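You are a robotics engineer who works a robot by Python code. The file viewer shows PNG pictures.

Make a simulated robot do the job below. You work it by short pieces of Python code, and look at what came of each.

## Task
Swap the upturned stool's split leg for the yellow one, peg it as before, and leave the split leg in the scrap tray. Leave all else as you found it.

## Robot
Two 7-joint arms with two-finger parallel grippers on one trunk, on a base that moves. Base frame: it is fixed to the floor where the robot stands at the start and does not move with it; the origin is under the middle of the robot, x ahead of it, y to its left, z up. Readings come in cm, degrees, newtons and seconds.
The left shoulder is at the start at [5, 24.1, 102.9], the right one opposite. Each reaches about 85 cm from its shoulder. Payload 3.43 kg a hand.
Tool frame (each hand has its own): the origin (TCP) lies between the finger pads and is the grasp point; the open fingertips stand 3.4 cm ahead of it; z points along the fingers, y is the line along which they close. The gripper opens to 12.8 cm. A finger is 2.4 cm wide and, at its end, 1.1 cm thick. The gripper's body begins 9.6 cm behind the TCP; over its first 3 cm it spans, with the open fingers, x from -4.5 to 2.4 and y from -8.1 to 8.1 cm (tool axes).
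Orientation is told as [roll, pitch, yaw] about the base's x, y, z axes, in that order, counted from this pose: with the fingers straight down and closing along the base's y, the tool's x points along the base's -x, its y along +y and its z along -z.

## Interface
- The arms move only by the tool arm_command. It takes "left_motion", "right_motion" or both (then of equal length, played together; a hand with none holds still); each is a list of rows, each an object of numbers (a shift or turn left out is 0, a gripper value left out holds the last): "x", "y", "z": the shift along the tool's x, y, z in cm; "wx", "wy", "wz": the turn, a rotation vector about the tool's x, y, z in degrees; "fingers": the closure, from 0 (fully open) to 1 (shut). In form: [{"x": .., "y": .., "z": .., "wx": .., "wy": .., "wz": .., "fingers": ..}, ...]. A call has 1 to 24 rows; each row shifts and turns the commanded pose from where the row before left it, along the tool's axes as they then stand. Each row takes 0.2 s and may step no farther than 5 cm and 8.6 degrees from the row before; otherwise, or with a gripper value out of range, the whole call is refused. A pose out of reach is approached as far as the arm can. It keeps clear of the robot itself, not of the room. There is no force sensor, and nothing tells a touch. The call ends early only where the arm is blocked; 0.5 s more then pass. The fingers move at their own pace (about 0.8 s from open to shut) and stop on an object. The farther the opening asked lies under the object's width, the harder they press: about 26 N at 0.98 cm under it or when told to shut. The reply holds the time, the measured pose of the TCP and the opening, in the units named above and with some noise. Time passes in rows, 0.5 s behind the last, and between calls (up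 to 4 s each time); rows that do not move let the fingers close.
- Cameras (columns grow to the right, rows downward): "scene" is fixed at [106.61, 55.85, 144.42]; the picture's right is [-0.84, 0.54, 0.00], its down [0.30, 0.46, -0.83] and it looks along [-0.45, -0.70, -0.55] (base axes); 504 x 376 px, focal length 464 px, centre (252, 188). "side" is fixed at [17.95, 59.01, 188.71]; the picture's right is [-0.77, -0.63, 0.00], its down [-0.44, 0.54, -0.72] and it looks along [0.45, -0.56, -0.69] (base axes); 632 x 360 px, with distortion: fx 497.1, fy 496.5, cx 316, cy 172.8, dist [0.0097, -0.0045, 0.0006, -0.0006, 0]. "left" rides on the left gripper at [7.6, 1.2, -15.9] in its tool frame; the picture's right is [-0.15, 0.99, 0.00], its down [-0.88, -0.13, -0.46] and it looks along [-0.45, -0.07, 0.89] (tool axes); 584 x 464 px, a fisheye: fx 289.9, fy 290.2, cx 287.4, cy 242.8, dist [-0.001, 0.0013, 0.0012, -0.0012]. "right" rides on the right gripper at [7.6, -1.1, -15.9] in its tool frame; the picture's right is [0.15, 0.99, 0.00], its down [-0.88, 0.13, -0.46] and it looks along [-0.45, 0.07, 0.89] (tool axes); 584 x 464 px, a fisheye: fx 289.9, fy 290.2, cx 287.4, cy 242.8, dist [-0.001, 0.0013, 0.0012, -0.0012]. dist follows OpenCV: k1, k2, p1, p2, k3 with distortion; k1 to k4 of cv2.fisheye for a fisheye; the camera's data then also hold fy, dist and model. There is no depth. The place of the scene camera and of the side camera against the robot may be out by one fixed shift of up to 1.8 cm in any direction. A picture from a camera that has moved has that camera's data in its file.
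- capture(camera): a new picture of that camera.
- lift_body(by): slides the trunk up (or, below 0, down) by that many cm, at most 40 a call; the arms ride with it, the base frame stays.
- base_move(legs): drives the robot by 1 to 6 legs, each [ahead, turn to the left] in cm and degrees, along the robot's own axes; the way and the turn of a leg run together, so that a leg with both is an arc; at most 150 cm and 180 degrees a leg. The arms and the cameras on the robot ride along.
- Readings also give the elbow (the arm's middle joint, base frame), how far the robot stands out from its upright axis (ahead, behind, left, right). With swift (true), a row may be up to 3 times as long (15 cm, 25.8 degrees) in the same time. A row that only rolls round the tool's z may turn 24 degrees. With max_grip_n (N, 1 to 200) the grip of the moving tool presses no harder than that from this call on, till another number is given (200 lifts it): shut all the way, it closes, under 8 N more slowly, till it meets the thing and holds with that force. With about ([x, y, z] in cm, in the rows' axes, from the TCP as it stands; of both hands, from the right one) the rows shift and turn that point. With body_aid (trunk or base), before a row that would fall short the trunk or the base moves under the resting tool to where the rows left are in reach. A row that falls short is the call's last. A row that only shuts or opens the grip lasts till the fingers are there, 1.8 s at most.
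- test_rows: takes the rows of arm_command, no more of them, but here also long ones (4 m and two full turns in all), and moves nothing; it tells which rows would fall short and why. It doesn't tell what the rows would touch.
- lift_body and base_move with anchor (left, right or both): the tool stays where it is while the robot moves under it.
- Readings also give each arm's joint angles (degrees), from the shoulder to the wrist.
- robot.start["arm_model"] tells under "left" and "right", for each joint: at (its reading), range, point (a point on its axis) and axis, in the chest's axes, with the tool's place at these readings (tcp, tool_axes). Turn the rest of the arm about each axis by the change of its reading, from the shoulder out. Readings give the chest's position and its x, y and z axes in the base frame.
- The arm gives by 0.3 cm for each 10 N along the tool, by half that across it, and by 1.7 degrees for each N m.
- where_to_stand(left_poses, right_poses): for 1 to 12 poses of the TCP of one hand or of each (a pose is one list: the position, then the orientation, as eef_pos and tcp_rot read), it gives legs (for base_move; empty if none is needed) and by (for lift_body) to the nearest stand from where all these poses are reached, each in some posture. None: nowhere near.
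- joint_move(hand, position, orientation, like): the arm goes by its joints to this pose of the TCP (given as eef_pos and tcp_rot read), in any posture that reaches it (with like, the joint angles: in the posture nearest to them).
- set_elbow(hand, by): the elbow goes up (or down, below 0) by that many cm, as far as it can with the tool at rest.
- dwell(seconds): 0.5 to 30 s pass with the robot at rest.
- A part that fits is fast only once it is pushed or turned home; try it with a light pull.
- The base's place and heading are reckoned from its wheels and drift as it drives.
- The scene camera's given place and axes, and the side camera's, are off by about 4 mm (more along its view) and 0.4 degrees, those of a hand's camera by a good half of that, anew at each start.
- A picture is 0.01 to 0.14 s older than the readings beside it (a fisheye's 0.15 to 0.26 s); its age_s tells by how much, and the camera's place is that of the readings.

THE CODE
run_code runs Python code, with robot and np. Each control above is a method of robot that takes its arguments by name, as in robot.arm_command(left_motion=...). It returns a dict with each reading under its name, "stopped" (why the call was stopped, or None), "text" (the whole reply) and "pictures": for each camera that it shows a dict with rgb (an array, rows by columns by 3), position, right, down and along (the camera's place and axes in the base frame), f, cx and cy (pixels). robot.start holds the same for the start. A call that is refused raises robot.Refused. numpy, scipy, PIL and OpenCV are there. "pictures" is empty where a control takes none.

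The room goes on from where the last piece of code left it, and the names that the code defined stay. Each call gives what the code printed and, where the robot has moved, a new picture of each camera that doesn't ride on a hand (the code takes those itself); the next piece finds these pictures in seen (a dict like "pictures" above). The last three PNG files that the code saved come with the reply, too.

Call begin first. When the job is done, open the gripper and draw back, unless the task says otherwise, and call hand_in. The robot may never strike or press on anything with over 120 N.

Request:
begin()

```text
The code runs in /workdir/runs/start0.
time_s: 0.0
left_eef_pos: [42.36, 12.04, 113.09]
left_tcp_rot: [0.1, 0.0, 0.1]
left_grip_width: 12.82
left_joint angles: [132.6, 21.8, -90.8, 71.7, -54.8, 115.2, -122.2]
left_elbow: [26.86, 33.77, 122.99]
right_eef_pos: [42.72, -23.52, 112.67]
right_tcp_rot: [0.1, 0.0, 0.0]
right_grip_width: 12.79
right_joint angles: [139.5, 36.5, -102.8, 77.2, -54.2, 115.2, -135.6]
right_elbow: [21.97, -40.9, 122.61]
trunk travel left (down, up): [-20.0, 20.1]
robot x, y, heading: [-0.07, -0.16, -0.2]
stands out: [47.3, 28.0, 40.1, 47.8]
chest position: [0.01, -0.02, 102.87]
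chest axes: [[1.0, 0.0, 0.0], [0.0, 1.0, 0.0], [0.0, 0.0, 1.0]]
at 0 s; pictures: scene, side
```

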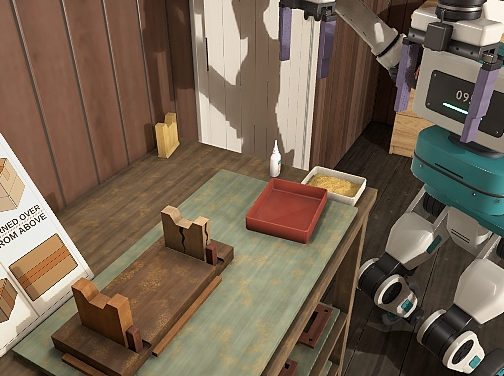

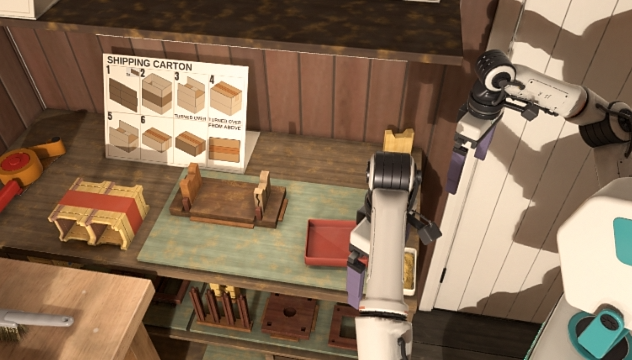

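```python
from PIL import Image
import cv2, json
print(robot.start.keys())
print(robot.start['arm_model'])
def save(p,name,scale=1,crop=None):
    im=Image.fromarray(p['rgb'] if isinstance(p,dict) else p)
    if crop: im=im.crop(crop)
    if scale!=1: im=im.resize((int(im.width*scale),int(im.height*scale)),Image.LANCZOS)
    im.save(name)
for k,p in robot.start['pictures'].items():
    print(k,{a:b for a,b in p.items() if a!='rgb'})
save(robot.start['pictures']['scene'],'a.png',4,(20,170,270,376))
r=robot.capture(camera='left'); pl=r['pictures']['left']; save(pl,'l.png',1.5)
r=robot.capture(camera='right'); pr=r['pictures']['right']; save(pr,'r.png',1.5)
print({a:b for a,b in pr.items() if a!='rgb'})
print(r['text'])
```

```text
dict_keys(['stopped', 'text', 'time_s', 'left_eef_pos', 'left_tcp_rot', 'left_grip_width', 'left_joint angles', 'left_elbow', 'right_eef_pos', 'right_tcp_rot', 'right_grip_width', 'right_joint angles', 'right_elbow', 'trunk travel left (down, up)', 'robot x, y, heading', 'stands out', 'chest position', 'chest axes', 'pictures', 'arm_model'])
{'left': {'at': [132.6, 21.82, -90.83, 71.74, -54.79, 115.16, -122.18], 'range': [[-66.0, 170.0], [-23.0, 147.0], [-147.0, 147.0], [2.0, 144.0], [-164.0, 164.0], [-115.0, 115.0], [-172.0, 172.0]], 'point': [[5.0, 17.67, 0.0], [5.0, 24.11, 0.0], [11.36, 27.57, 5.84], [26.75, 33.78, 19.96], [32.51, 27.73, 25.09], [42.37, 12.12, 33.77], [42.37, 12.12, 28.27]], 'axis': [[0.0, -1.0, 0.0], [-0.6769, 0.0, 0.7361], [-0.6834, -0.3718, -0.6283], [0.6728, 0.0135, -0.7397], [-0.4833, 0.765, -0.4257], [0.8456, 0.5339, -0.0006], [0.0002, 0.0008, 1.0]], 'slides': [False, False, False, False, False, False, False], 'tcp': [42.37, 12.1, 10.17], 'tool_axes': [[-1.0, -0.0015, 0.0002], [-0.0015, 1.0, -0.0008], [-0.0002, -0.0008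, -1.0]]}, 'right': {'at': [139.45, 36.49, -102.75, 77.18, -54.18, 115.16, -135.64], 'range': [[-66.0, 170.0], [-23.0, 147.0], [-147.0, 147.0], [2.0, 144.0], [-164.0, 164.0], [-115.0, 115.0], [-172.0, 172.0]], 'point': [[5.0, -17.68, 0.0], [5.0, -24.12, 0.0], [9.86, -29.65, 5.68], [22.29, -40.98, 19.53], [29.28, -36.42, 24.68], [42.48, -23.51, 33.35], [42.49, -23.51, 27.85]], 'axis': [[0.0, -1.0, 0.0], [0.7599, 0.0, -0.6501], [0.5227, -0.5947, 0.6109], [-0.6558, 0.1774, 0.7338], [0.6472, 0.6326, 0.4254], [-0.699, 0.7151, 0.0], [0.0002, 0.0002, -1.0]], 'slides': [False, False, False, False, False, False, False], 'tcp': [42.49, -23.51, 9.75], 'tool_axes': [[-1.0, 0.0003, -0.0002], [0.0003, 1.0, 0.0002], [0.0002, 0.0002, -1.0]]}}
scene {'position': array([106.61,  55.85, 144.42]), 'right': array([-0.8421,  0.5393,  0.    ]), 'down': array([ 0.2971,  0.464 , -0.8345]), 'along': array([-0.4501, -0.7028, -0.551 ]), 'f': 463.5, 'cx': 252.0, 'cy': 188.0, 'age_s': 0.037}
right {'position': array([ 34.86, -24.77, 128.33]), 'right': array([-1.452e-01,  9.894e-01, -1.000e-04]), 'down': array([0.8802, 0.1292, 0.4567]), 'along': array([ 0.4518,  0.0663, -0.8896]), 'f': 289.9, 'cx': 287.4, 'cy': 242.8, 'fy': 290.2, 'dist': array([-0.001 ,  0.0013,  0.0012, -0.0012]), 'model': 'fisheye', 'age_s': 0.234}
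left {'position': array([ 34.61,  13.16, 129.01]), 'right': array([ 0.1462,  0.9892, -0.0015]), 'down': array([ 0.8815, -0.1297,  0.4541]), 'along': array([ 0.449 , -0.0677, -0.891 ]), 'f': 289.9, 'cx': 287.4, 'cy': 242.8, 'fy': 290.2, 'dist': array([-0.001 ,  0.0013,  0.0012, -0.0012]), 'model': 'fisheye', 'age_s': 0.237}
side {'position': array([ 17.95,  59.01, 188.71]), 'right': array([-0.7748, -0.6322,  0.    ]), 'down': array([-0.4392,  0.5383, -0.7193]), 'along': array([ 0.4547, -0.5573, -0.6947]), 'f': 497.1, 'cx': 316.0, 'cy': 172.8, 'fy': 496.5, 'dist': array([ 0.0097, -0.0045,  0.0006, -0.0006,  0.    ]), 'model': 'radial', 'age_s': 0.081}
{'position': array([ 34.86, -24.77, 128.33]), 'right': array([-1.452e-01,  9.894e-01, -1.000e-04]), 'down': array([0.8802, 0.1292, 0.4567]), 'along': array([ 0.4518,  0.0663, -0.8896]), 'f': 289.9, 'cx': 287.4, 'cy': 242.8, 'fy': 290.2, 'dist': array([-0.001 ,  0.0013,  0.0012, -0.0012]), 'model': 'fisheye', 'age_s': 0.234}
taken
at 0 s; pictures: a.png, l.png, r.png
```

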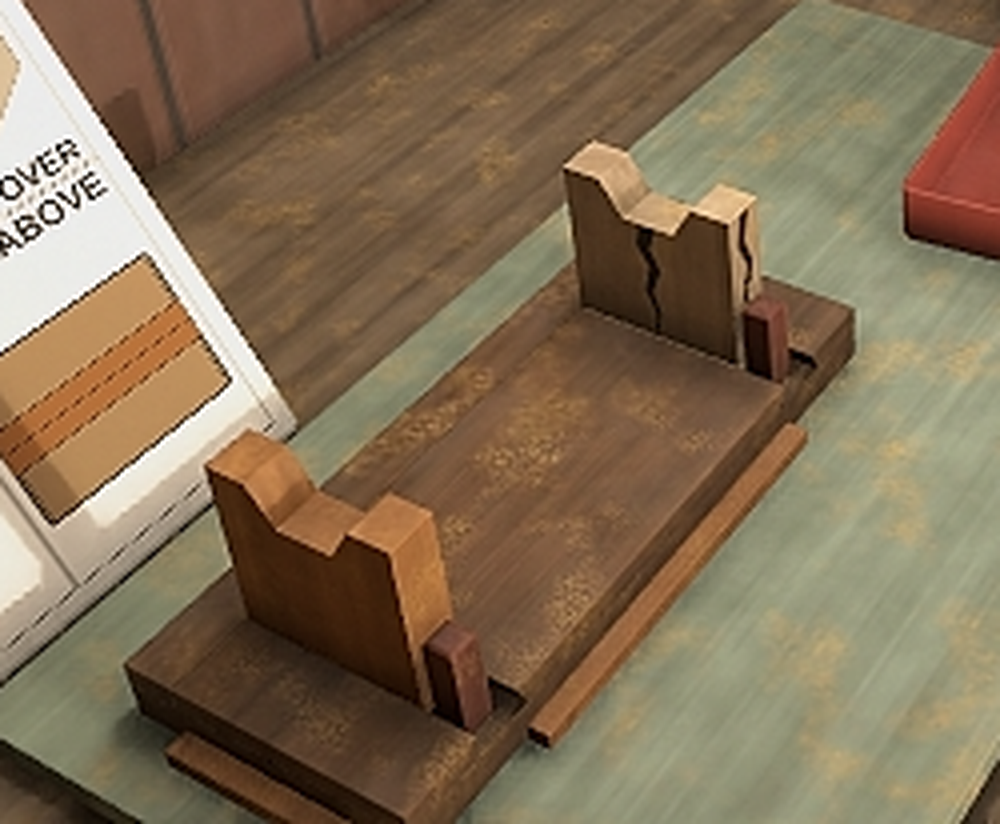

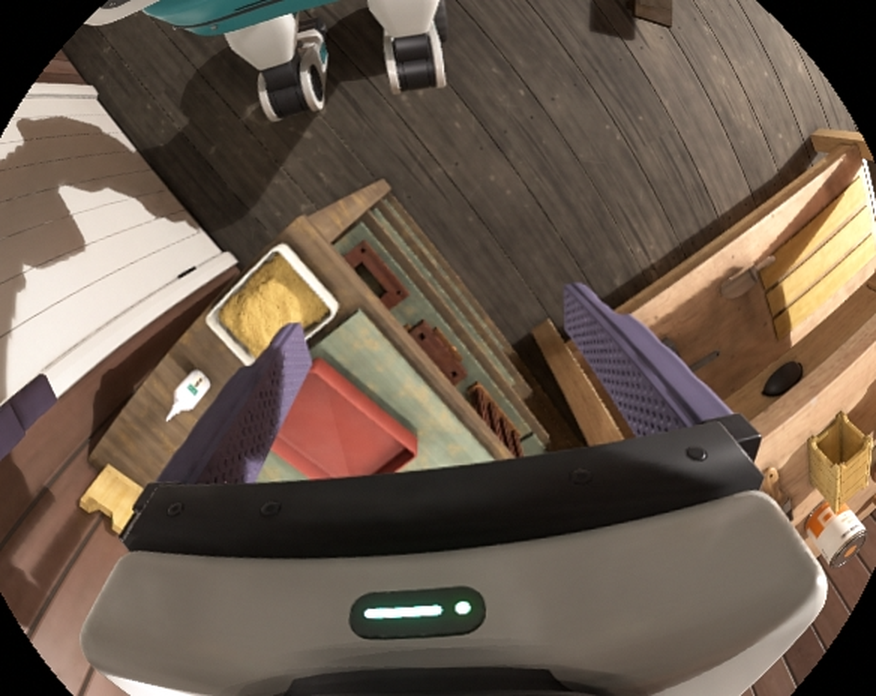

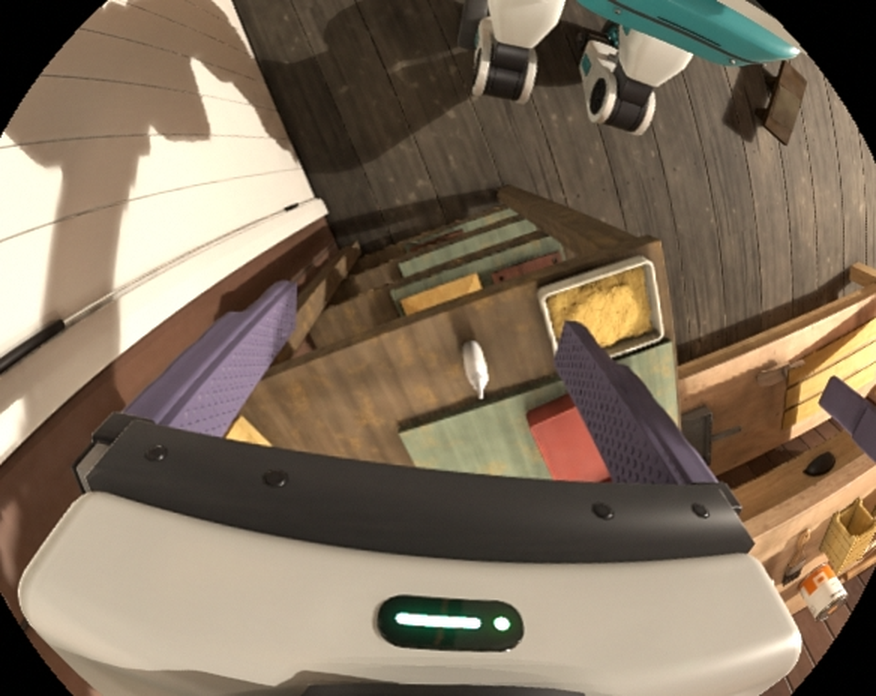

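```python
from scipy.spatial.transform import Rotation as Rot
def ray(p,u,v):
    m=p.get('model'); K=np.array([[p['f'],0,p['cx']],[0,p.get('fy',p['f']),p['cy']],[0,0,1.]])
    pt=np.array([[[u,v]]],float)
    if m=='fisheye':
        xd=(u-p['cx'])/p['f']; yd=(v-p['cy'])/p['fy']; td=np.hypot(xd,yd); k=p['dist']; t=td
        for _ in range(10): t=td/(1+k[0]*t**2+k[1]*t**4+k[2]*t**6+k[3]*t**8)
        c=np.array([np.sin(t)*xd/max(td,1e-9),np.sin(t)*yd/max(td,1e-9),np.cos(t)])
    elif m=='radial':
        x,y=cv2.undistortPoints(pt,K,np.array(p['dist'],float))[0,0]; c=np.array([x,y,1])
    else: c=np.array([(u-p['cx'])/p['f'],(v-p['cy'])/p['f'],1])
    d=c[0]*np.array(p['right'])+c[1]*np.array(p['down'])+c[2]*np.array(p['along'])
    return np.array(p['position'],float),d/np.linalg.norm(d)
def proj(p,X):
    X=np.atleast_2d(np.array(X,float))-p['position']
    c=np.stack([X@p['right'],X@p['down'],X@p['along']],1); m=p.get('model')
    if m=='fisheye':
        r=np.hypot(c[:,0],c[:,1]); t=np.arctan2(r,c[:,2]); k=p['dist']
        td=t*(1+k[0]*t**2+k[1]*t**4+k[2]*t**6+k[3]*t**8)
        return np.stack([p['cx']+p['f']*td*c[:,0]/np.maximum(r,1e-9),p['cy']+p['fy']*td*c[:,1]/np.maximum(r,1e-9)],1)
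    x=c[:,0]/c[:,2]; y=c[:,1]/c[:,2]
    if m=='radial':
        k=p['dist']; r2=x*x+y*y; f=1+k[0]*r2+k[1]*r2**2
        x,y=x*f+2*k[2]*x*y+k[3]*(r2+2*x*x), y*f+k[2]*(r2+2*y*y)+2*k[3]*x*y
    return np.stack([p['cx']+p['f']*x,p['cy']+p.get('fy',p['f'])*y],1)
def tri(*obs):
    A=np.zeros((3,3));b=np.zeros(3);rs=[]
    for p,u,v in obs:
        o,d=ray(p,u,v); M=np.eye(3)-np.outer(d,d); A+=M;b+=M@o; rs.append((o,M))
    X=np.linalg.solve(A,b)
    return X.round(2),[round(float(np.linalg.norm(M@(X-o))),2) for o,M in rs]
def onz(p,u,v,z):
    o,d=ray(p,u,v); return (o+d*(z-o[2])/d[2]).round(2)
S0=robot.start['pictures']['scene']; D0=robot.start['pictures']['side']
save(D0,'a.png',6,(160,150,320,250))
save(D0,'b.png',5,(290,110,450,310))
save(S0,'c.png',4,(140,90,390,260))
```

```text
at 0 s; pictures: a.png, b.png, c.png
```

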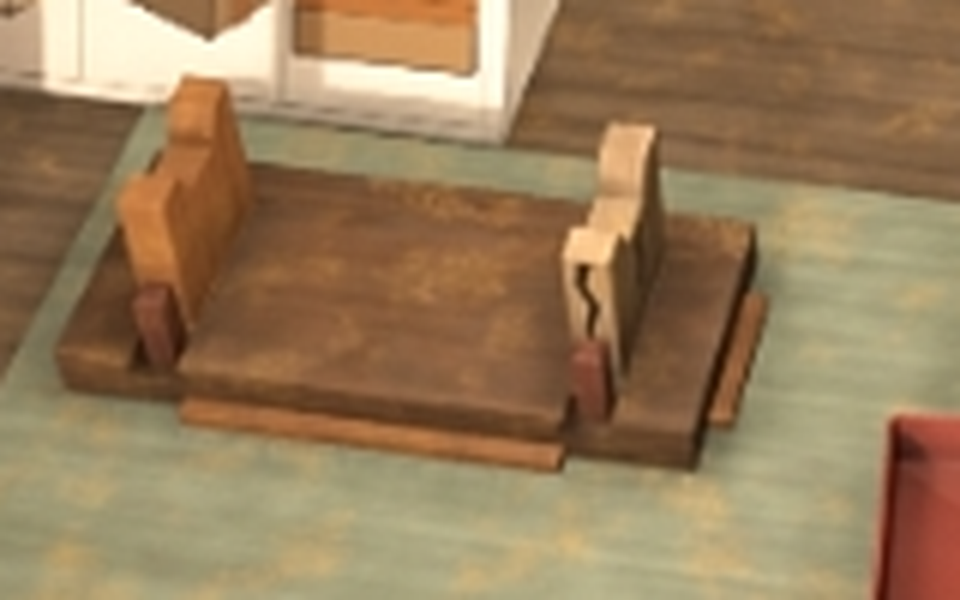

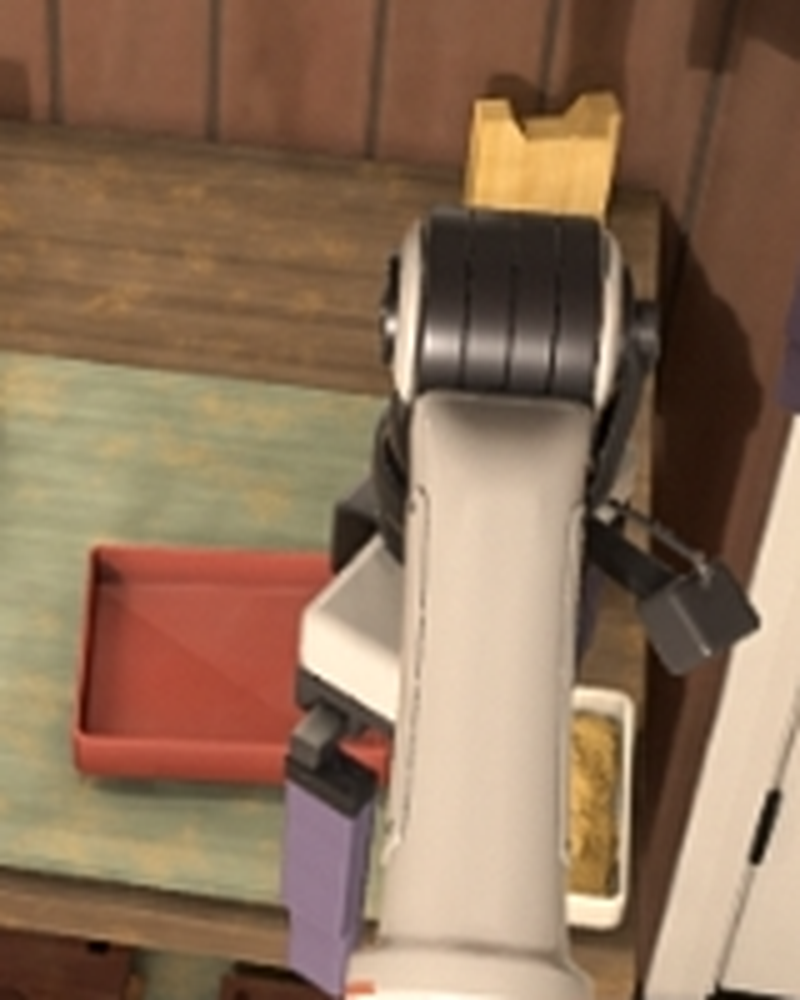

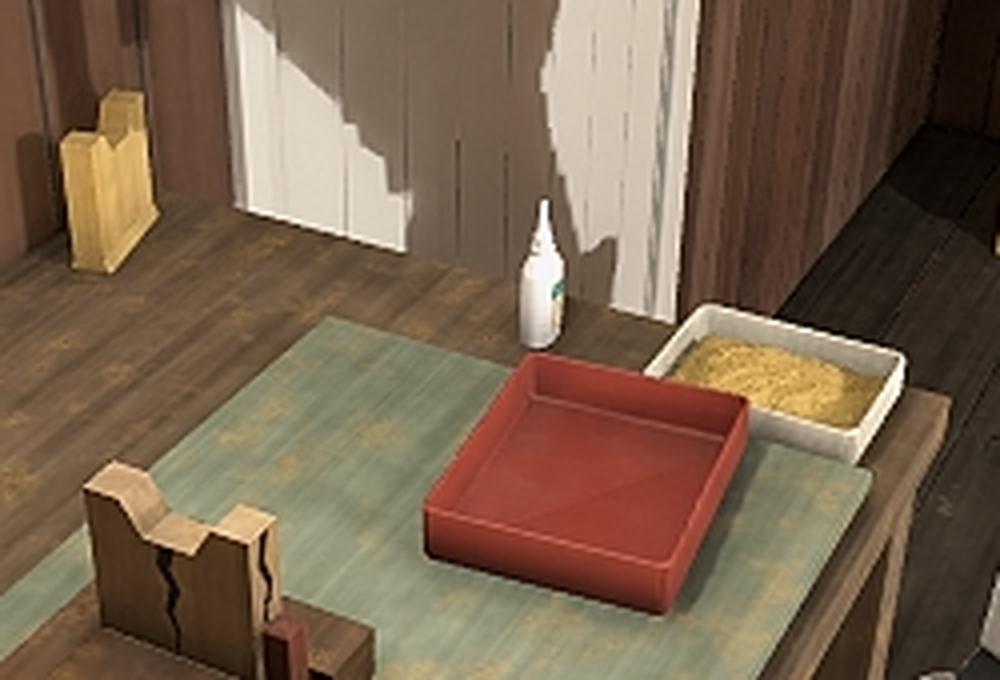

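```python
def sa(x,y): return (S0,20+x/4,170+y/4)
def sc(x,y): return (S0,140+x/4,90+y/4)
def da(x,y): return (D0,160+x/6,150+y/6)
def db(x,y): return (D0,290+x/5,110+y/5)
print('peg split top',tri(sa(767,306),da(589,352)))
print('peg good top',tri(sa(452,638),da(150,293)))
print('split front horn',tri(sa(724,205),da(590,245)))
print('split back horn',tri(sa(597,157),da(630,137)))
print('good front horn',tri(sa(390,522),da(145,193)))
print('seat corner FR',tri(sa(854,310),da(697,432)))
print('seat corner BL',tri(sa(127,667),da(165,150)))
print('seat corner BR',tri(sa(597,245),da(754,225)))
print('tray FL',tri(sc(668,565),db(78,738)))
print('tray BL',tri(sc(427,505),db(95,548)))
print('tray FL bottom',tri(sc(662,612),db(82,778)))
print('yellow',tri(sc(82,138),db(493,108)),tri(sc(123,95),db(598,102)))
print('mat corner BR',onz(*sc(328,317),75),'FR',onz(*sc(872,472),75))
```

```text
peg split top (array([81.47,  4.13, 95.85]), [0.42, 0.42])
peg good top (array([98.07, 13.48, 96.1 ]), [0.32, 0.32])
split front horn (array([ 82.35,   2.63, 100.39]), [0.47, 0.47])
split back horn (array([ 85.29,  -2.89, 100.54]), [0.52, 0.52])
good front horn (array([ 98.87,  12.  , 100.52]), [0.26, 0.26])
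seat corner FR (array([76.86,  2.87, 92.76]), [0.59, 0.59])
seat corner BL (array([107.32,   5.62,  92.75]), [0.44, 0.44])
seat corner BR (array([83.78, -8.47, 91.64]), [0.6, 0.6])
tray FL (array([63.96,  6.71, 93.2 ]), [0.48, 0.48])
tray BL (array([70.68, -2.64, 93.35]), [0.52, 0.52])
tray FL bottom (array([63.84,  6.57, 90.2 ]), [0.35, 0.35])
yellow (array([ 71.57, -39.58,  97.52]), [0.81, 0.81]) (array([ 67.1 , -43.7 ,  97.63]), [0.84, 0.84])
mat corner BR [ 51.9  -45.68  75.  ] FR [ 32.12 -10.31  75.  ]
at 0 s; pictures: none, as the robot has not moved
```

```python
z=89.7
print('mat corner BR',onz(*sc(328,317),z),'FR',onz(*sc(872,472),z))
print('bench corner FR',onz(*sc(950,397),z),'BR',onz(*sc(175,195),z))
print('bench front', onz(D0,152,275,z),onz(D0,340,302,z), onz(S0,275,376,z))
print('glue',onz(*sc(540,340),z),'yellow base',onz(*sc(72,266),z),onz(*sc(110,272),z),onz(*sc(158,213),z))
for zz in (70,80,90,100): print('table2',zz,onz(D0,155,283,zz),onz(D0,0,257,zz),onz(D0,125,359,zz))
for (u,v) in [(545,320),(615,310),(858,135)]: print(onz(pl,u/1.5,v/1.5,90))
print(tri((D0,155,283),(pl,612/1.5,316/1.5)))
save(D0,'a.png',2.5)
save(S0,'b.png',2.5)
```

```text
mat corner BR [ 63.49 -24.18  89.7 ] FR [47.9  3.7 89.7]
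bench corner FR [39.62  0.91 89.7 ] BR [ 64.28 -42.57  89.7 ]
bench front [90.77 30.96 89.7 ] [51.99  8.71 89.7 ] [83.76 25.84 89.7 ]
glue [ 54.73 -15.62  89.7 ] yellow base [ 73.45 -37.55  89.7 ] [ 71.84 -35.66  89.7 ] [ 66.24 -40.92  89.7 ]
table2 70 [102.44  26.5   70.  ] [144.65  49.33  70.  ] [90.3  44.94 70.  ]
table2 80 [95.33 29.24 80.  ] [133.97  50.15  80.  ] [84.21 46.13 80.  ]
table2 90 [88.21 31.98 90.  ] [123.3   50.96  90.  ] [78.11 47.31 90.  ]
table2 100 [ 81.09  34.72 100.  ] [112.63  51.78 100.  ] [ 72.02  48.5  100.  ]
[51.08 21.97 90.  ]
[50.9  29.44 90.  ]
[30.61 66.82 90.  ]
(array([ 61.91,  32.27, 102.08]), [15.32, 15.32])
at 0 s; pictures: a.png, b.png
```

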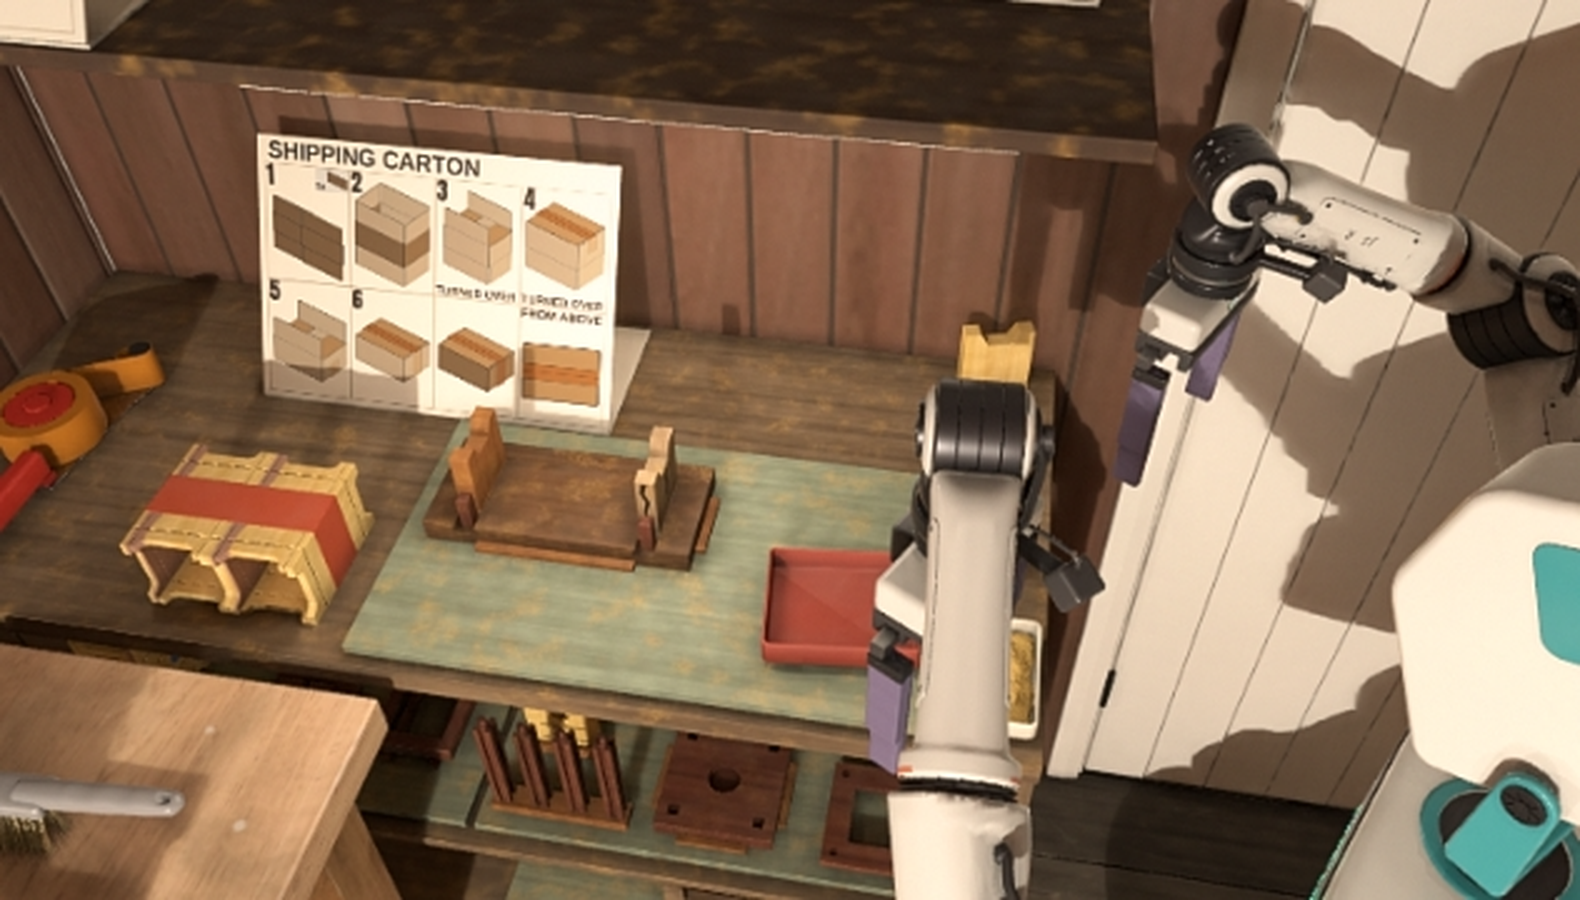

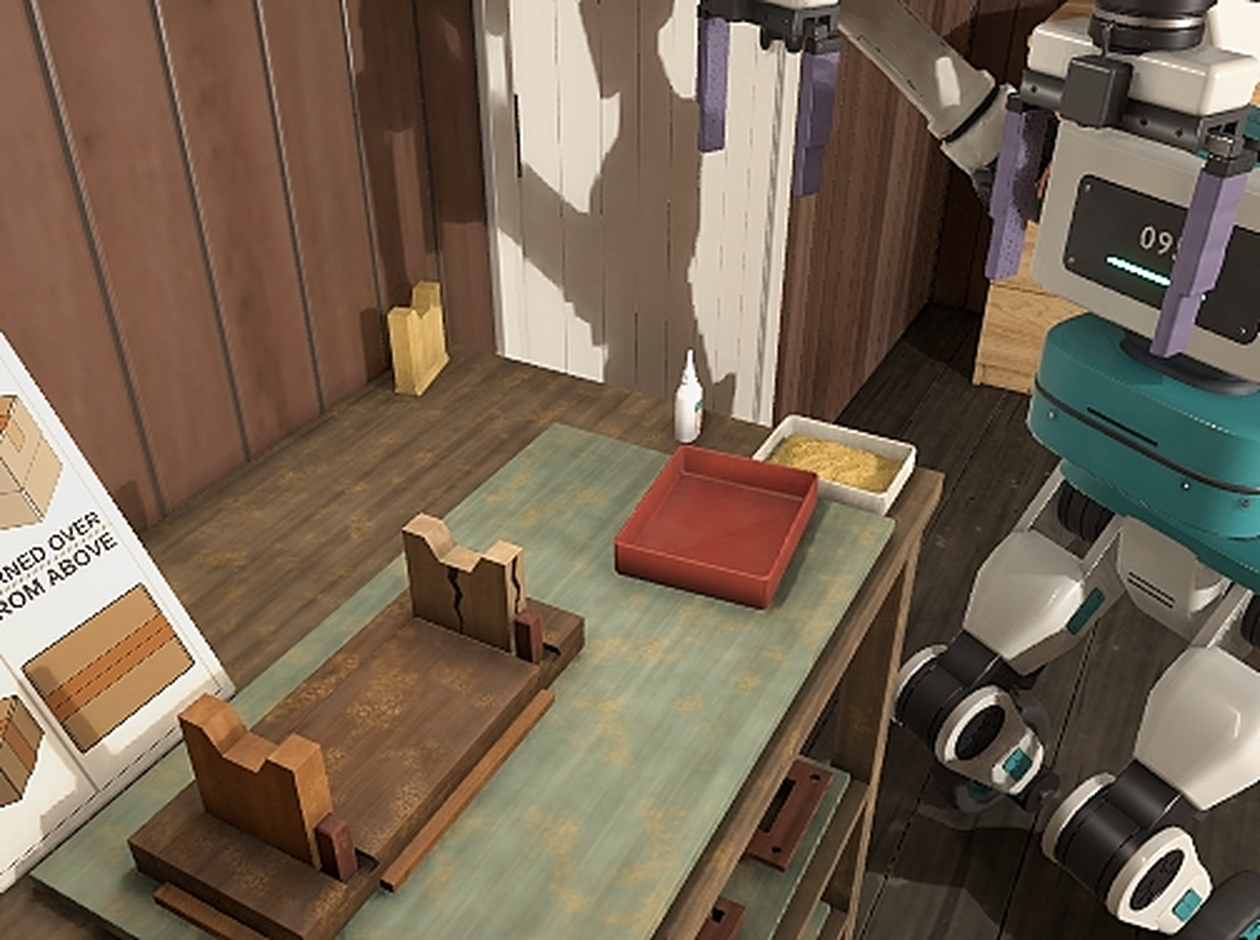

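```python
R0=np.diag([-1.,1,-1])
def rpy2R(r): return Rot.from_euler('xyz',r,degrees=True).as_matrix()@R0
def R2rpy(R): return Rot.from_matrix(R@R0).as_euler('xyz',degrees=True)
ang=np.radians(29.4); U=np.array([np.cos(ang),np.sin(ang),0]); N=np.array([-np.sin(ang),np.cos(ang),0]); Z=np.array([0,0,1.])
def W(u,n,z): return u*U+n*N+z*Z
def B(X): X=np.array(X,float); return np.array([X@U,X@N,X[2]]).round(2)
def ortho(p,z,u0,u1,n0,n1,s,grid=10):
    # picture as seen by a person facing the bench: u grows to the left, n grows downward
    us=np.arange(u1,u0,-1/s); ns=np.arange(n0,n1,1/s)
    uu,nn=np.meshgrid(us,ns); X=uu.reshape(-1,1)*U+nn.reshape(-1,1)*N+z*Z
    q=proj(p,X).astype(np.float32).reshape(uu.shape+(2,))
    im=cv2.remap(p['rgb'],q[...,0],q[...,1],cv2.INTER_CUBIC).copy()
    if grid:
        ov=im.copy()
        for u in np.arange(np.ceil(u0/grid)*grid,u1,grid):
            x=int(round((u1-u)*s)); cv2.line(ov,(x,0),(x,im.shape[0]),(0,255,255),1); cv2.putText(im,'%g'%u,(x+2,12),0,0.4,(255,255,0),1);cv2.putText(ov,'%g'%u,(x+2,12),0,0.4,(255,255,0),1)
        for n in np.arange(np.ceil(n0/grid)*grid,n1,grid):
            y=int(round((n-n0)*s)); cv2.line(ov,(0,y),(im.shape[1],y),(0,255,255),1); cv2.putText(im,'%g'%n,(2,y-2),0,0.4,(255,255,0),1);cv2.putText(ov,'%g'%n,(2,y-2),0,0.4,(255,255,0),1)
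        im=cv2.addWeighted(im,0.7,ov,0.3,0)
    return im
save(ortho(pl,0,-80,160,-110,160,4,20),'a.png')
save(ortho(pl,90,-20,140,-80,120,5,10),'b.png')
save(ortho(pr,0,-80,160,-110,160,4,20),'c.png')
for zz in (120,125,130,135,140,150): print(zz,B(onz(D0,1155/2.5,160/2.5,zz)),B(onz(D0,0,63/2.5,zz)))
```

```text
120 [ 26.6  -73.65 120.  ] [156.08 -72.09 120.  ]
125 [ 27.9  -65.19 125.  ] [147.97 -63.75 125.  ]
130 [ 29.21 -56.74 130.  ] [139.86 -55.4  130.  ]
135 [ 30.52 -48.27 135.  ] [131.75 -47.06 135.  ]
140 [ 31.83 -39.82 140.  ] [123.63 -38.71 140.  ]
150 [ 34.46 -22.89 150.  ] [107.4  -22.02 150.  ]
at 0 s; pictures: a.png, b.png, c.png
```

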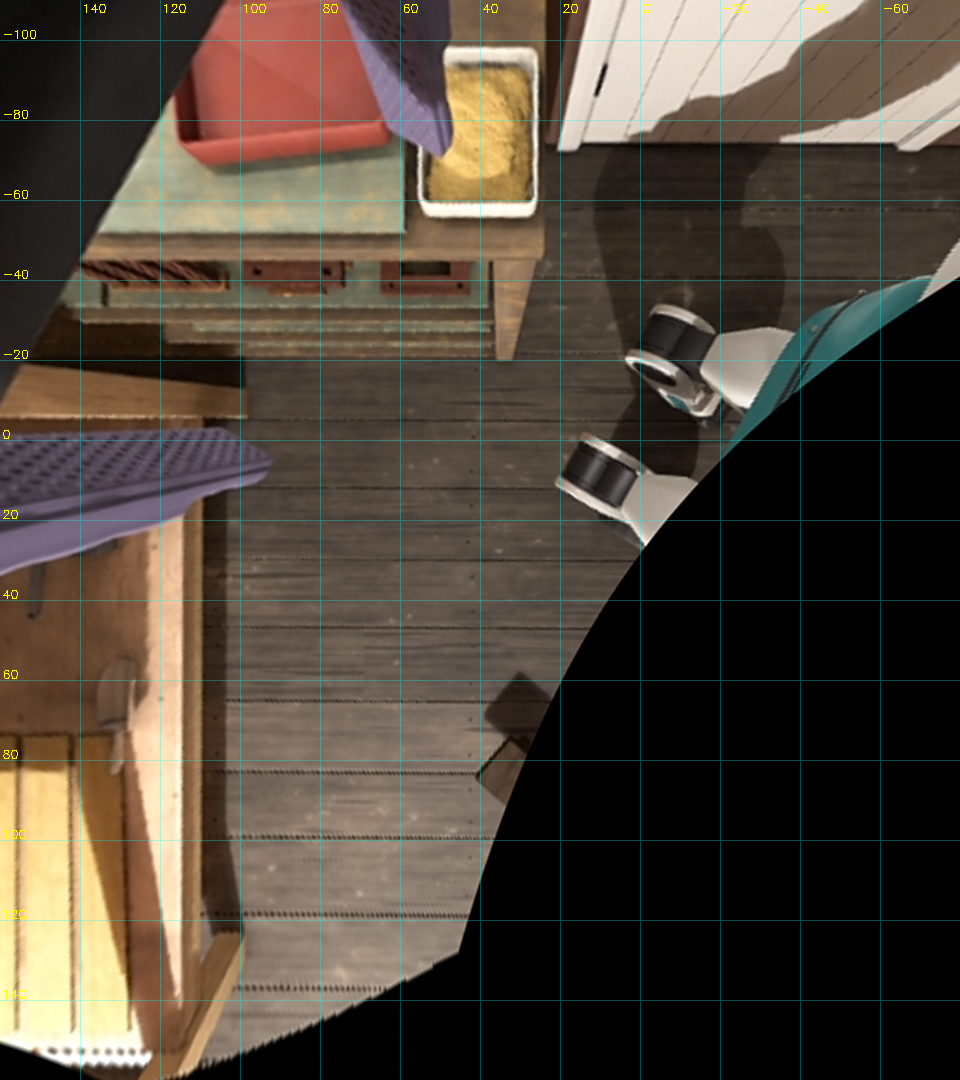

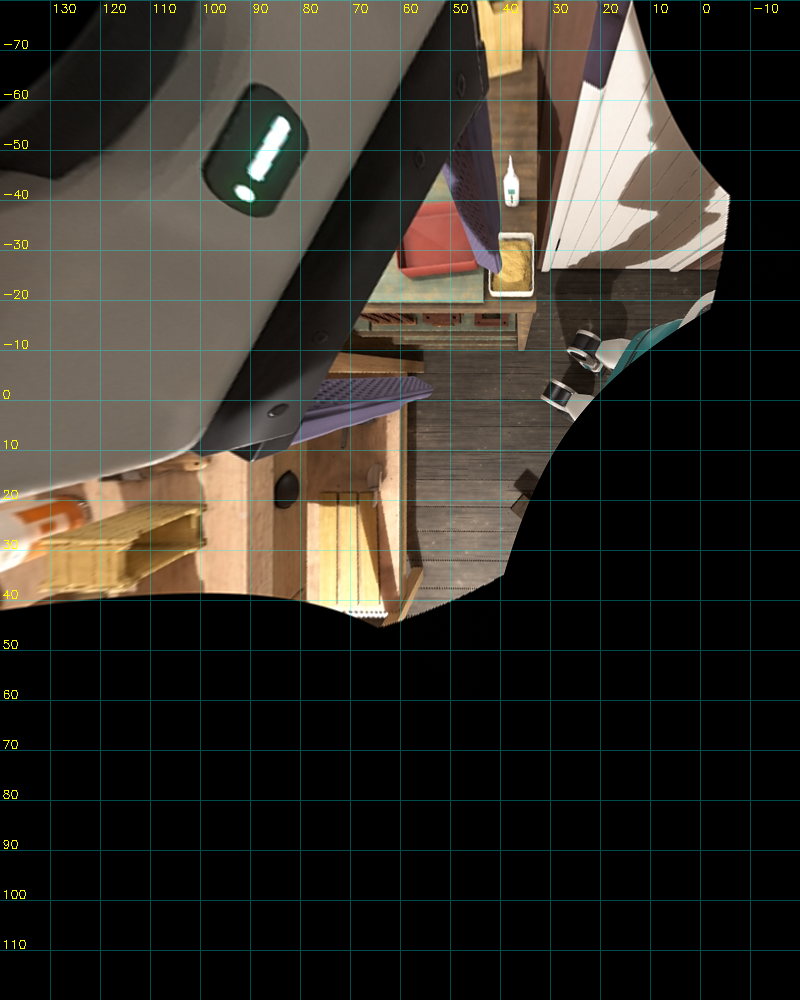

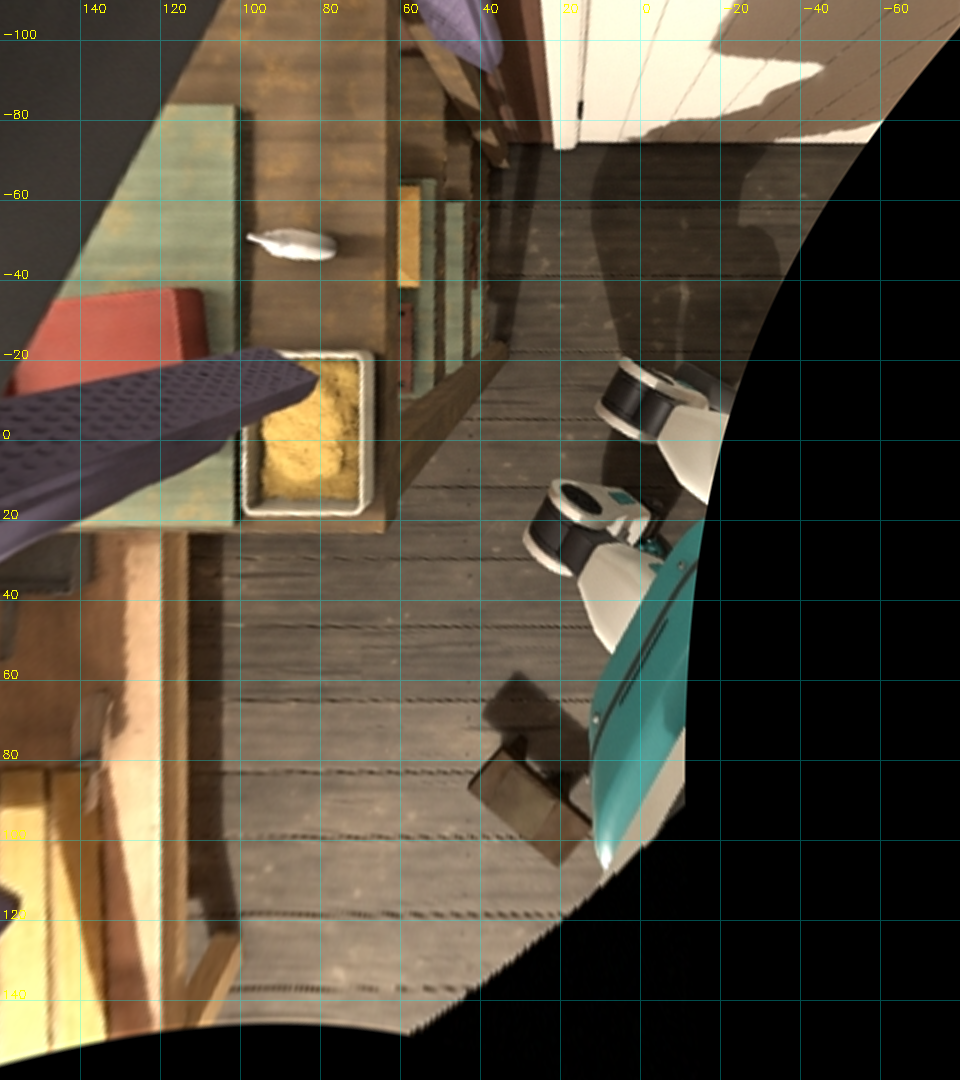

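```python
LAST=robot.start
CMD={}
def pose(h,r=None):
    r=r or LAST
    return np.array(r[h+'_eef_pos'],float),rpy2R(r[h+'_tcp_rot'])
def sync(h=None):
    for k in ([h] if h else ['left','right']): CMD[k]=pose(k)
sync()
def mkrows(p0,Ra,p1,Rb,step=3.,astep=6.,nmin=1):
    rv=Rot.from_matrix(Ra.T@Rb).as_rotvec()
    n=int(max(nmin,np.ceil(np.linalg.norm(p1-p0)/step),np.ceil(np.degrees(np.linalg.norm(rv))/astep)))
    rows=[];R=Ra.copy();dR=Rot.from_rotvec(rv/n).as_matrix()
    for i in range(n):
        d=R.T@((p1-p0)/n); w=np.degrees(rv/n)
        rows.append(dict(x=float(d[0]),y=float(d[1]),z=float(d[2]),wx=float(w[0]),wy=float(w[1]),wz=float(w[2]))); R=R@dR
    return rows
def rep(h,r=None):
    r=r or LAST
    p,R=pose(h,r); e=p-CMD[h][0]; er=np.degrees(Rot.from_matrix(R@CMD[h][1].T).as_rotvec())
    print(h,'B',B(p),'err',B(e),'rot err',B(er).round(1),'w',r[h+'_grip_width'],'J',r[h+'_joint angles'],'elb',B(r[h+'_elbow']).round(0),'stop',r['stopped'])
def go(h,p=None,R=None,step=3.,astep=6.,quiet=False,test=False,**kw):
    global LAST
    p0,Ra=CMD[h]; p=p0 if p is None else np.array(p,float); R=Ra if R is None else R
    rows=mkrows(p0,Ra,p,R,step,astep)
    if test:
        print(robot.test_rows(**{h+'_motion':mkrows(p0,Ra,p,R,1e3,1e3,12)})['text']); return
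    for i in range(0,len(rows),24):
        LAST=robot.arm_command(**{h+'_motion':rows[i:i+24]},**kw)
        if LAST['stopped']:
            print('STOPPED',LAST['text']); sync(h); rep(h); return False
    CMD[h]=(p,R)
    if not quiet: rep(h)
    return True
def grip(h,w,n=None,rows=1):
    global LAST
    f=float(np.clip(1-w/12.8,0,1)); kw={} if n is None else dict(max_grip_n=n)
    LAST=robot.arm_command(**{h+'_motion':[dict(fingers=f)]*rows},**kw); rep(h)
PICS={}
def cap(c,name=None,scale=1.5,crop=None):
    p=robot.capture(camera=c)['pictures'][c]
    if name: PICS[name]=p; save(p,name+'.png',scale,crop)
    return p
ok=go('right',[42,-23.5,112.7],rpy2R([0,-50,-35]))
print(LAST['text'])
p=cap('right','r1',2)
```

```text
right B [ 24.75 -40.94 112.71] err [-0.31  0.15  0.01] rot err [-0.2 -0.3 -0.1] w 12.79 J [158.4, 36.0, -112.3, 118.0, -82.5, 100.1, -79.1] elb [ -7. -43. 127.] stop None
time_s: 2.7
left_eef_pos: [42.35, 12.02, 113.09]
left_tcp_rot: [0.1, 0.0, 0.1]
left_grip_width: 12.82
left_joint angles: [132.6, 21.8, -90.8, 71.8, -54.8, 115.1, -122.2]
left_elbow: [26.88, 34.08, 122.76]
right_eef_pos: [41.66, -23.52, 112.71]
right_tcp_rot: [0.3, -50.3, -35.3]
right_grip_width: 12.79
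right_joint angles: [158.4, 36.0, -112.3, 118.0, -82.5, 100.1, -79.1]
right_elbow: [15.07, -40.78, 126.84]
right joints allow a turn about the tool's z of: [250.0, -90.0]
trunk travel left (down, up): [-20.0, 20.1]
robot x, y, heading: [-0.07, -0.16, -0.2]
stands out: [48.8, 28.0, 40.1, 47.6]
chest position: [0.0, -0.03, 102.91]
chest axes: [[1.0, 0.0, 0.0001], [0.0, 1.0, 0.0002], [-0.0001, -0.0002, 1.0]]
at 3 s; pictures: scene, side, r1.png
```

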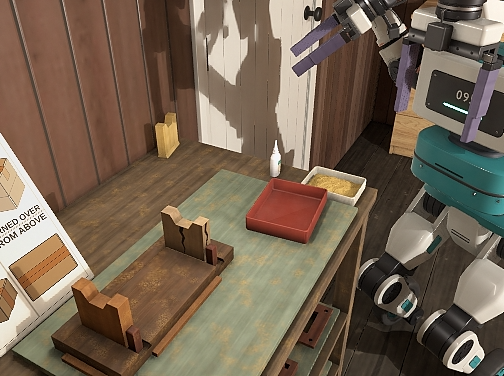

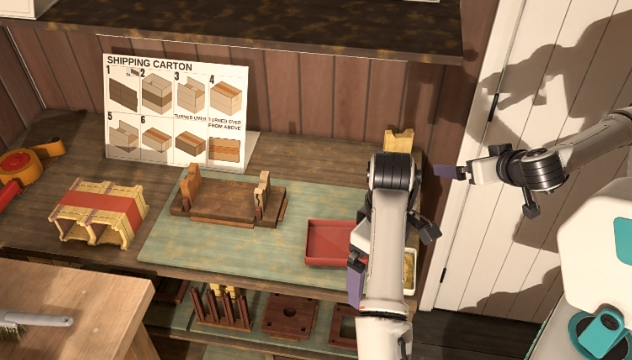

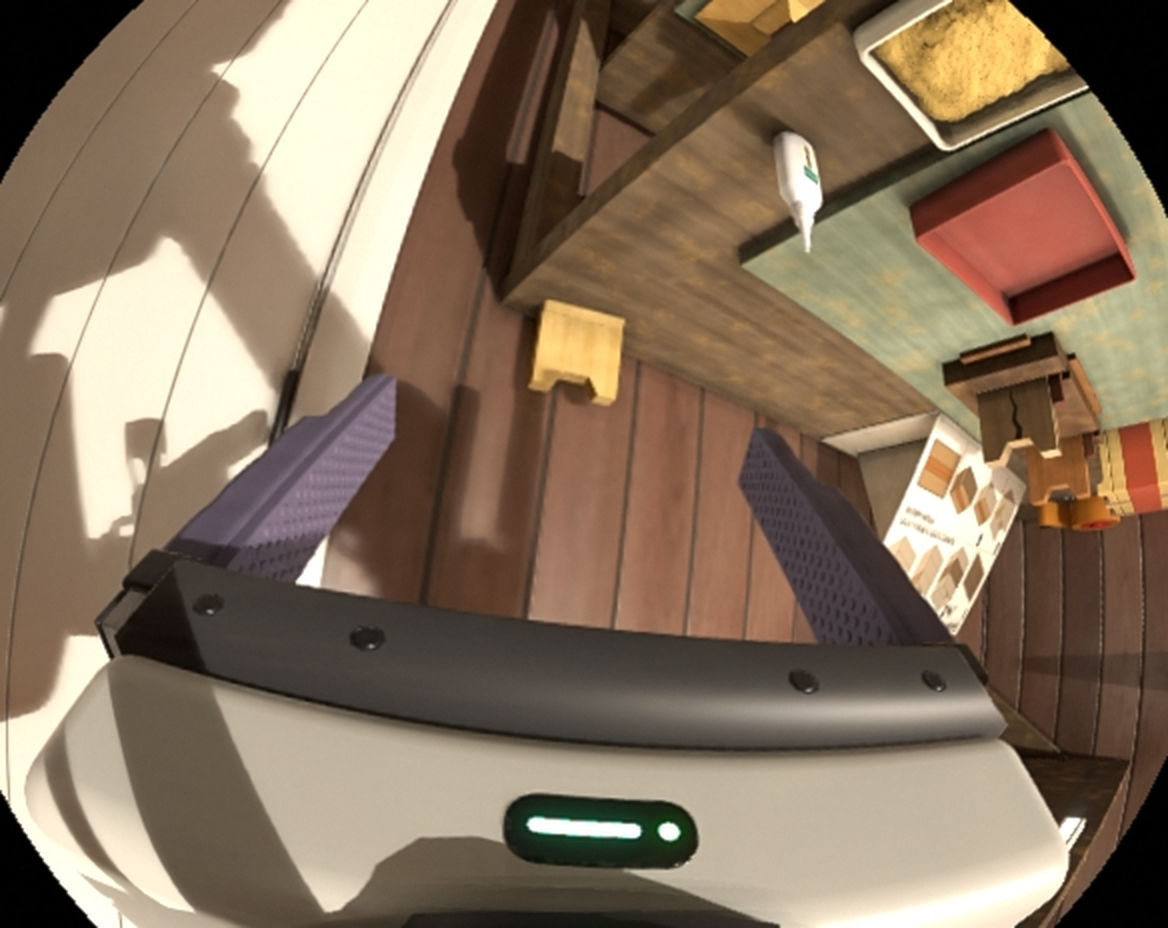

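```python
p=PICS['r1']
o,d=ray(p,565,382.5)
for zz in (135,140,145,150): print(zz,B(o+d*(zz-o[2])/d[2]))
go('right',[44,-22,122],rpy2R([0,-95,-25]))
p=cap('right','r2',2)
```

```text
135 [110.94 -31.78 135.  ]
140 [136.97 -33.36 140.  ]
145 [162.99 -34.93 145.  ]
150 [189.02 -36.51 150.  ]
right B [ 27.3  -40.57 121.97] err [-0.23  0.2  -0.03] rot err [-0.   0.4 -0.2] w 12.79 J [161.7, 33.2, -116.9, 134.4, -124.2, 101.9, -71.9] elb [ -7. -42. 128.] stop None
at 5 s; pictures: scene, side, r2.png
```

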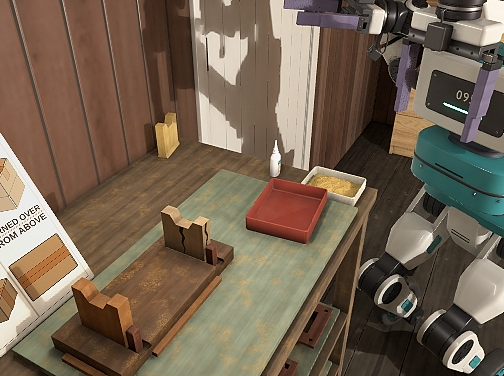

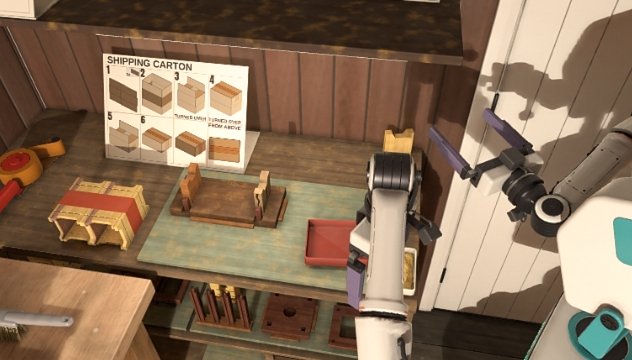

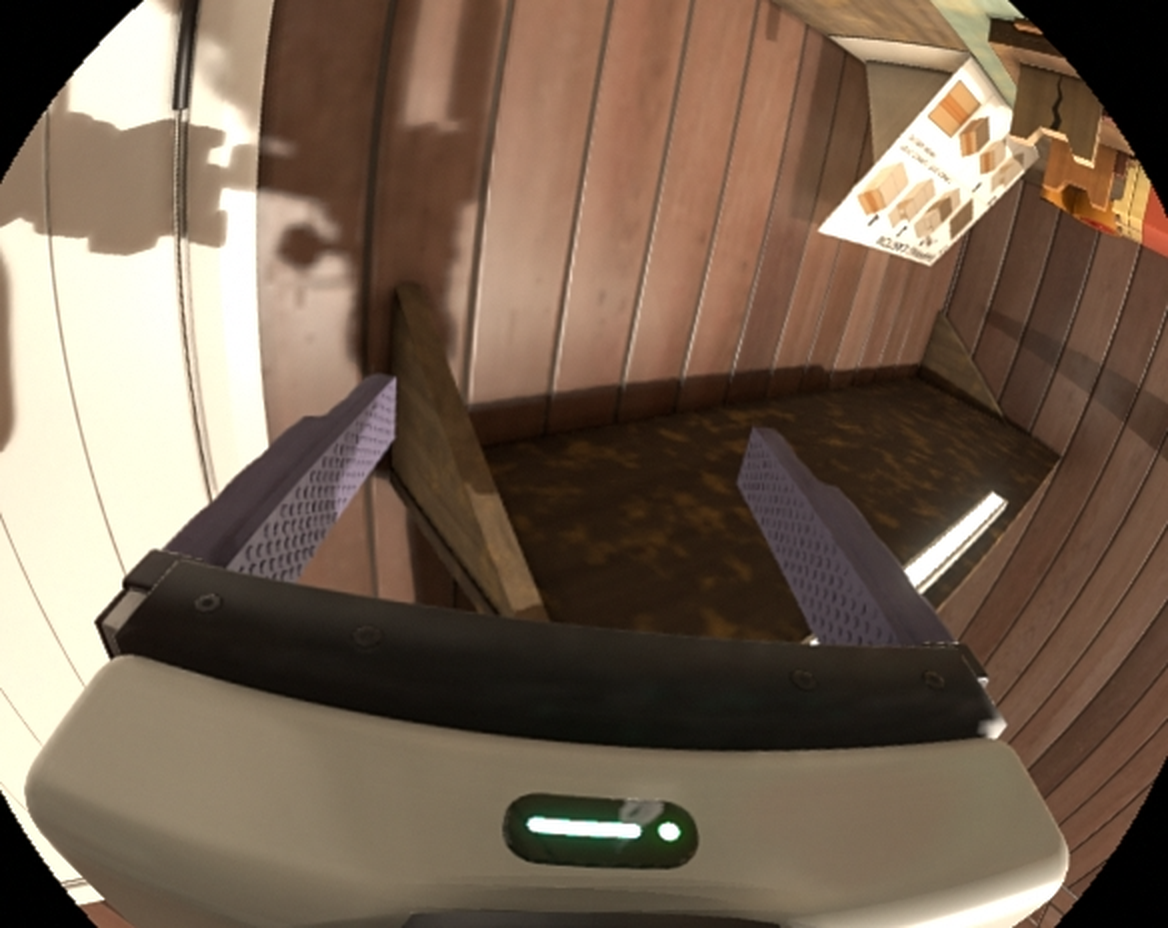

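```python
def onn(p,u,v,n):
    o,d=ray(p,u,v); return o+d*(n-o@N)/(d@N)
def onu(p,u,v,uu):
    o,d=ray(p,u,v); return o+d*(uu-o@U)/(d@U)
p=PICS['r2']
for q in [(388,470),(490,445),(700,410),(920,375),(405,285)]: print(q,B(onn(p,q[0]/2,q[1]/2,-74.5)))
X,e=tri((p,1060/2,458/2),(PICS['r1'],565,382.5)); print(B(X),e)
for q in [(1060,458),(940,612),(998,497),(910,580),(550,620)]: print(q,B(onz(p,q[0]/2,q[1]/2,142)))
print('sign top', B(tri((p,410,116),(D0,622/2.5,167/2.5))[0]),B(tri((p,466,132.5),(D0,258/2.5,134/2.5))[0]), 'sign bottom',B(tri((p,486,28.5),(D0,610/2.5,432/2.5))[0]))
```

```text
(388, 470) [ 32.82 -74.5  142.53]
(490, 445) [ 43.95 -74.5  141.9 ]
(700, 410) [ 75.67 -74.5  142.09]
(920, 375) [157.46 -74.5  141.49]
(405, 285) [ 34.09 -74.5  124.66]
[200.22 -36.65 151.4 ] [0.91, 0.91]
(1060, 458) [158.41 -34.43 142.  ]
(940, 612) [ 68.85 -33.47 142.  ]
(998, 497) [108.27 -38.4  142.  ]
(910, 580) [ 70.29 -38.06 142.  ]
(550, 620) [ 36.29 -50.9  142.  ]
sign top [ 82.68 -68.93 115.38] [124.79 -69.   115.14] sign bottom [ 82.34 -54.23  89.42]
at 5 s; pictures: none, as the robot has not moved
```

```python
go('right',[38,-20,108],rpy2R([0,-15,0]))
go('left',[38,16,108],rpy2R([0,-15,0]))
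def base(legs,**kw):
    global LAST
    LAST=robot.base_move(legs=legs,**kw); sync(); s=LAST['robot x, y, heading']
    print('base',s,'B',B([s[0],s[1],0]),'hd',s[2]-29.4,LAST['stopped'],LAST['stands out'],'chest',B(LAST['chest position']))
def lift(by,**kw):
    global LAST
    LAST=robot.lift_body(by=by,**kw); sync(); print('lift',LAST['stopped'],LAST['chest position'])
base([[0,58]])
lift(8)
base([[63,0]])
```

```text
right B [ 23.06 -35.97 107.87] err [-0.23  0.11 -0.13] rot err [0. 0. 0.] w 12.79 J [143.3, 46.6, -98.7, 108.6, -58.9, 100.0, -117.2] elb [ -6. -49. 121.] stop None
left B [ 40.87  -4.59 107.89] err [-0.09  0.12 -0.11] rot err [-0.4  0.  -0. ] w 12.82 J [141.7, 40.5, -97.0, 107.0, -58.4, 97.9, -112.8] elb [ 39.  27. 122.] stop None
base [-0.0, -0.31, 59.0] B [-0.15 -0.27  0.  ] hd 29.6 None [40.0, 28.0, 48.9, 51.6] chest [ 0.0000e+00 -4.0000e-02  1.0288e+02]
lift None [0.02, 0.07, 110.98]
base [32.41, 53.78, 58.7] B [54.64 30.94  0.  ] hd 29.300000000000004 None [40.0, 28.0, 48.9, 51.6] chest [ 54.86  30.83 110.87]
at 17 s; pictures: scene, side
```

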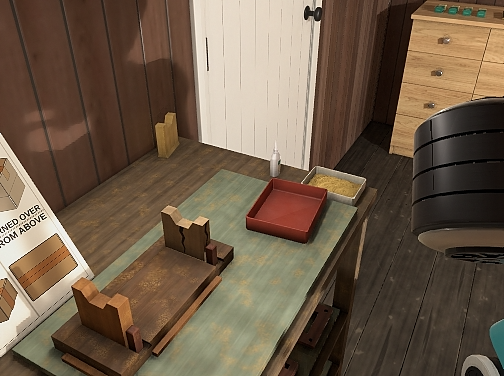

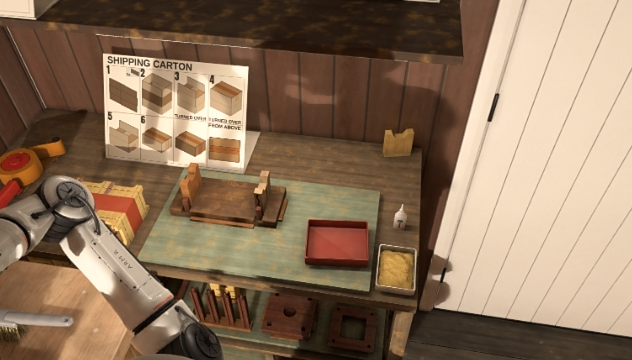

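```python
S1=seen['scene'];D1=seen['side']
save(D1,'a.png',8,(365,115,435,240))
p=cap('right','r3'); p=cap('left','l3')
```

```text
at 17 s; pictures: a.png, r3.png, l3.png
```

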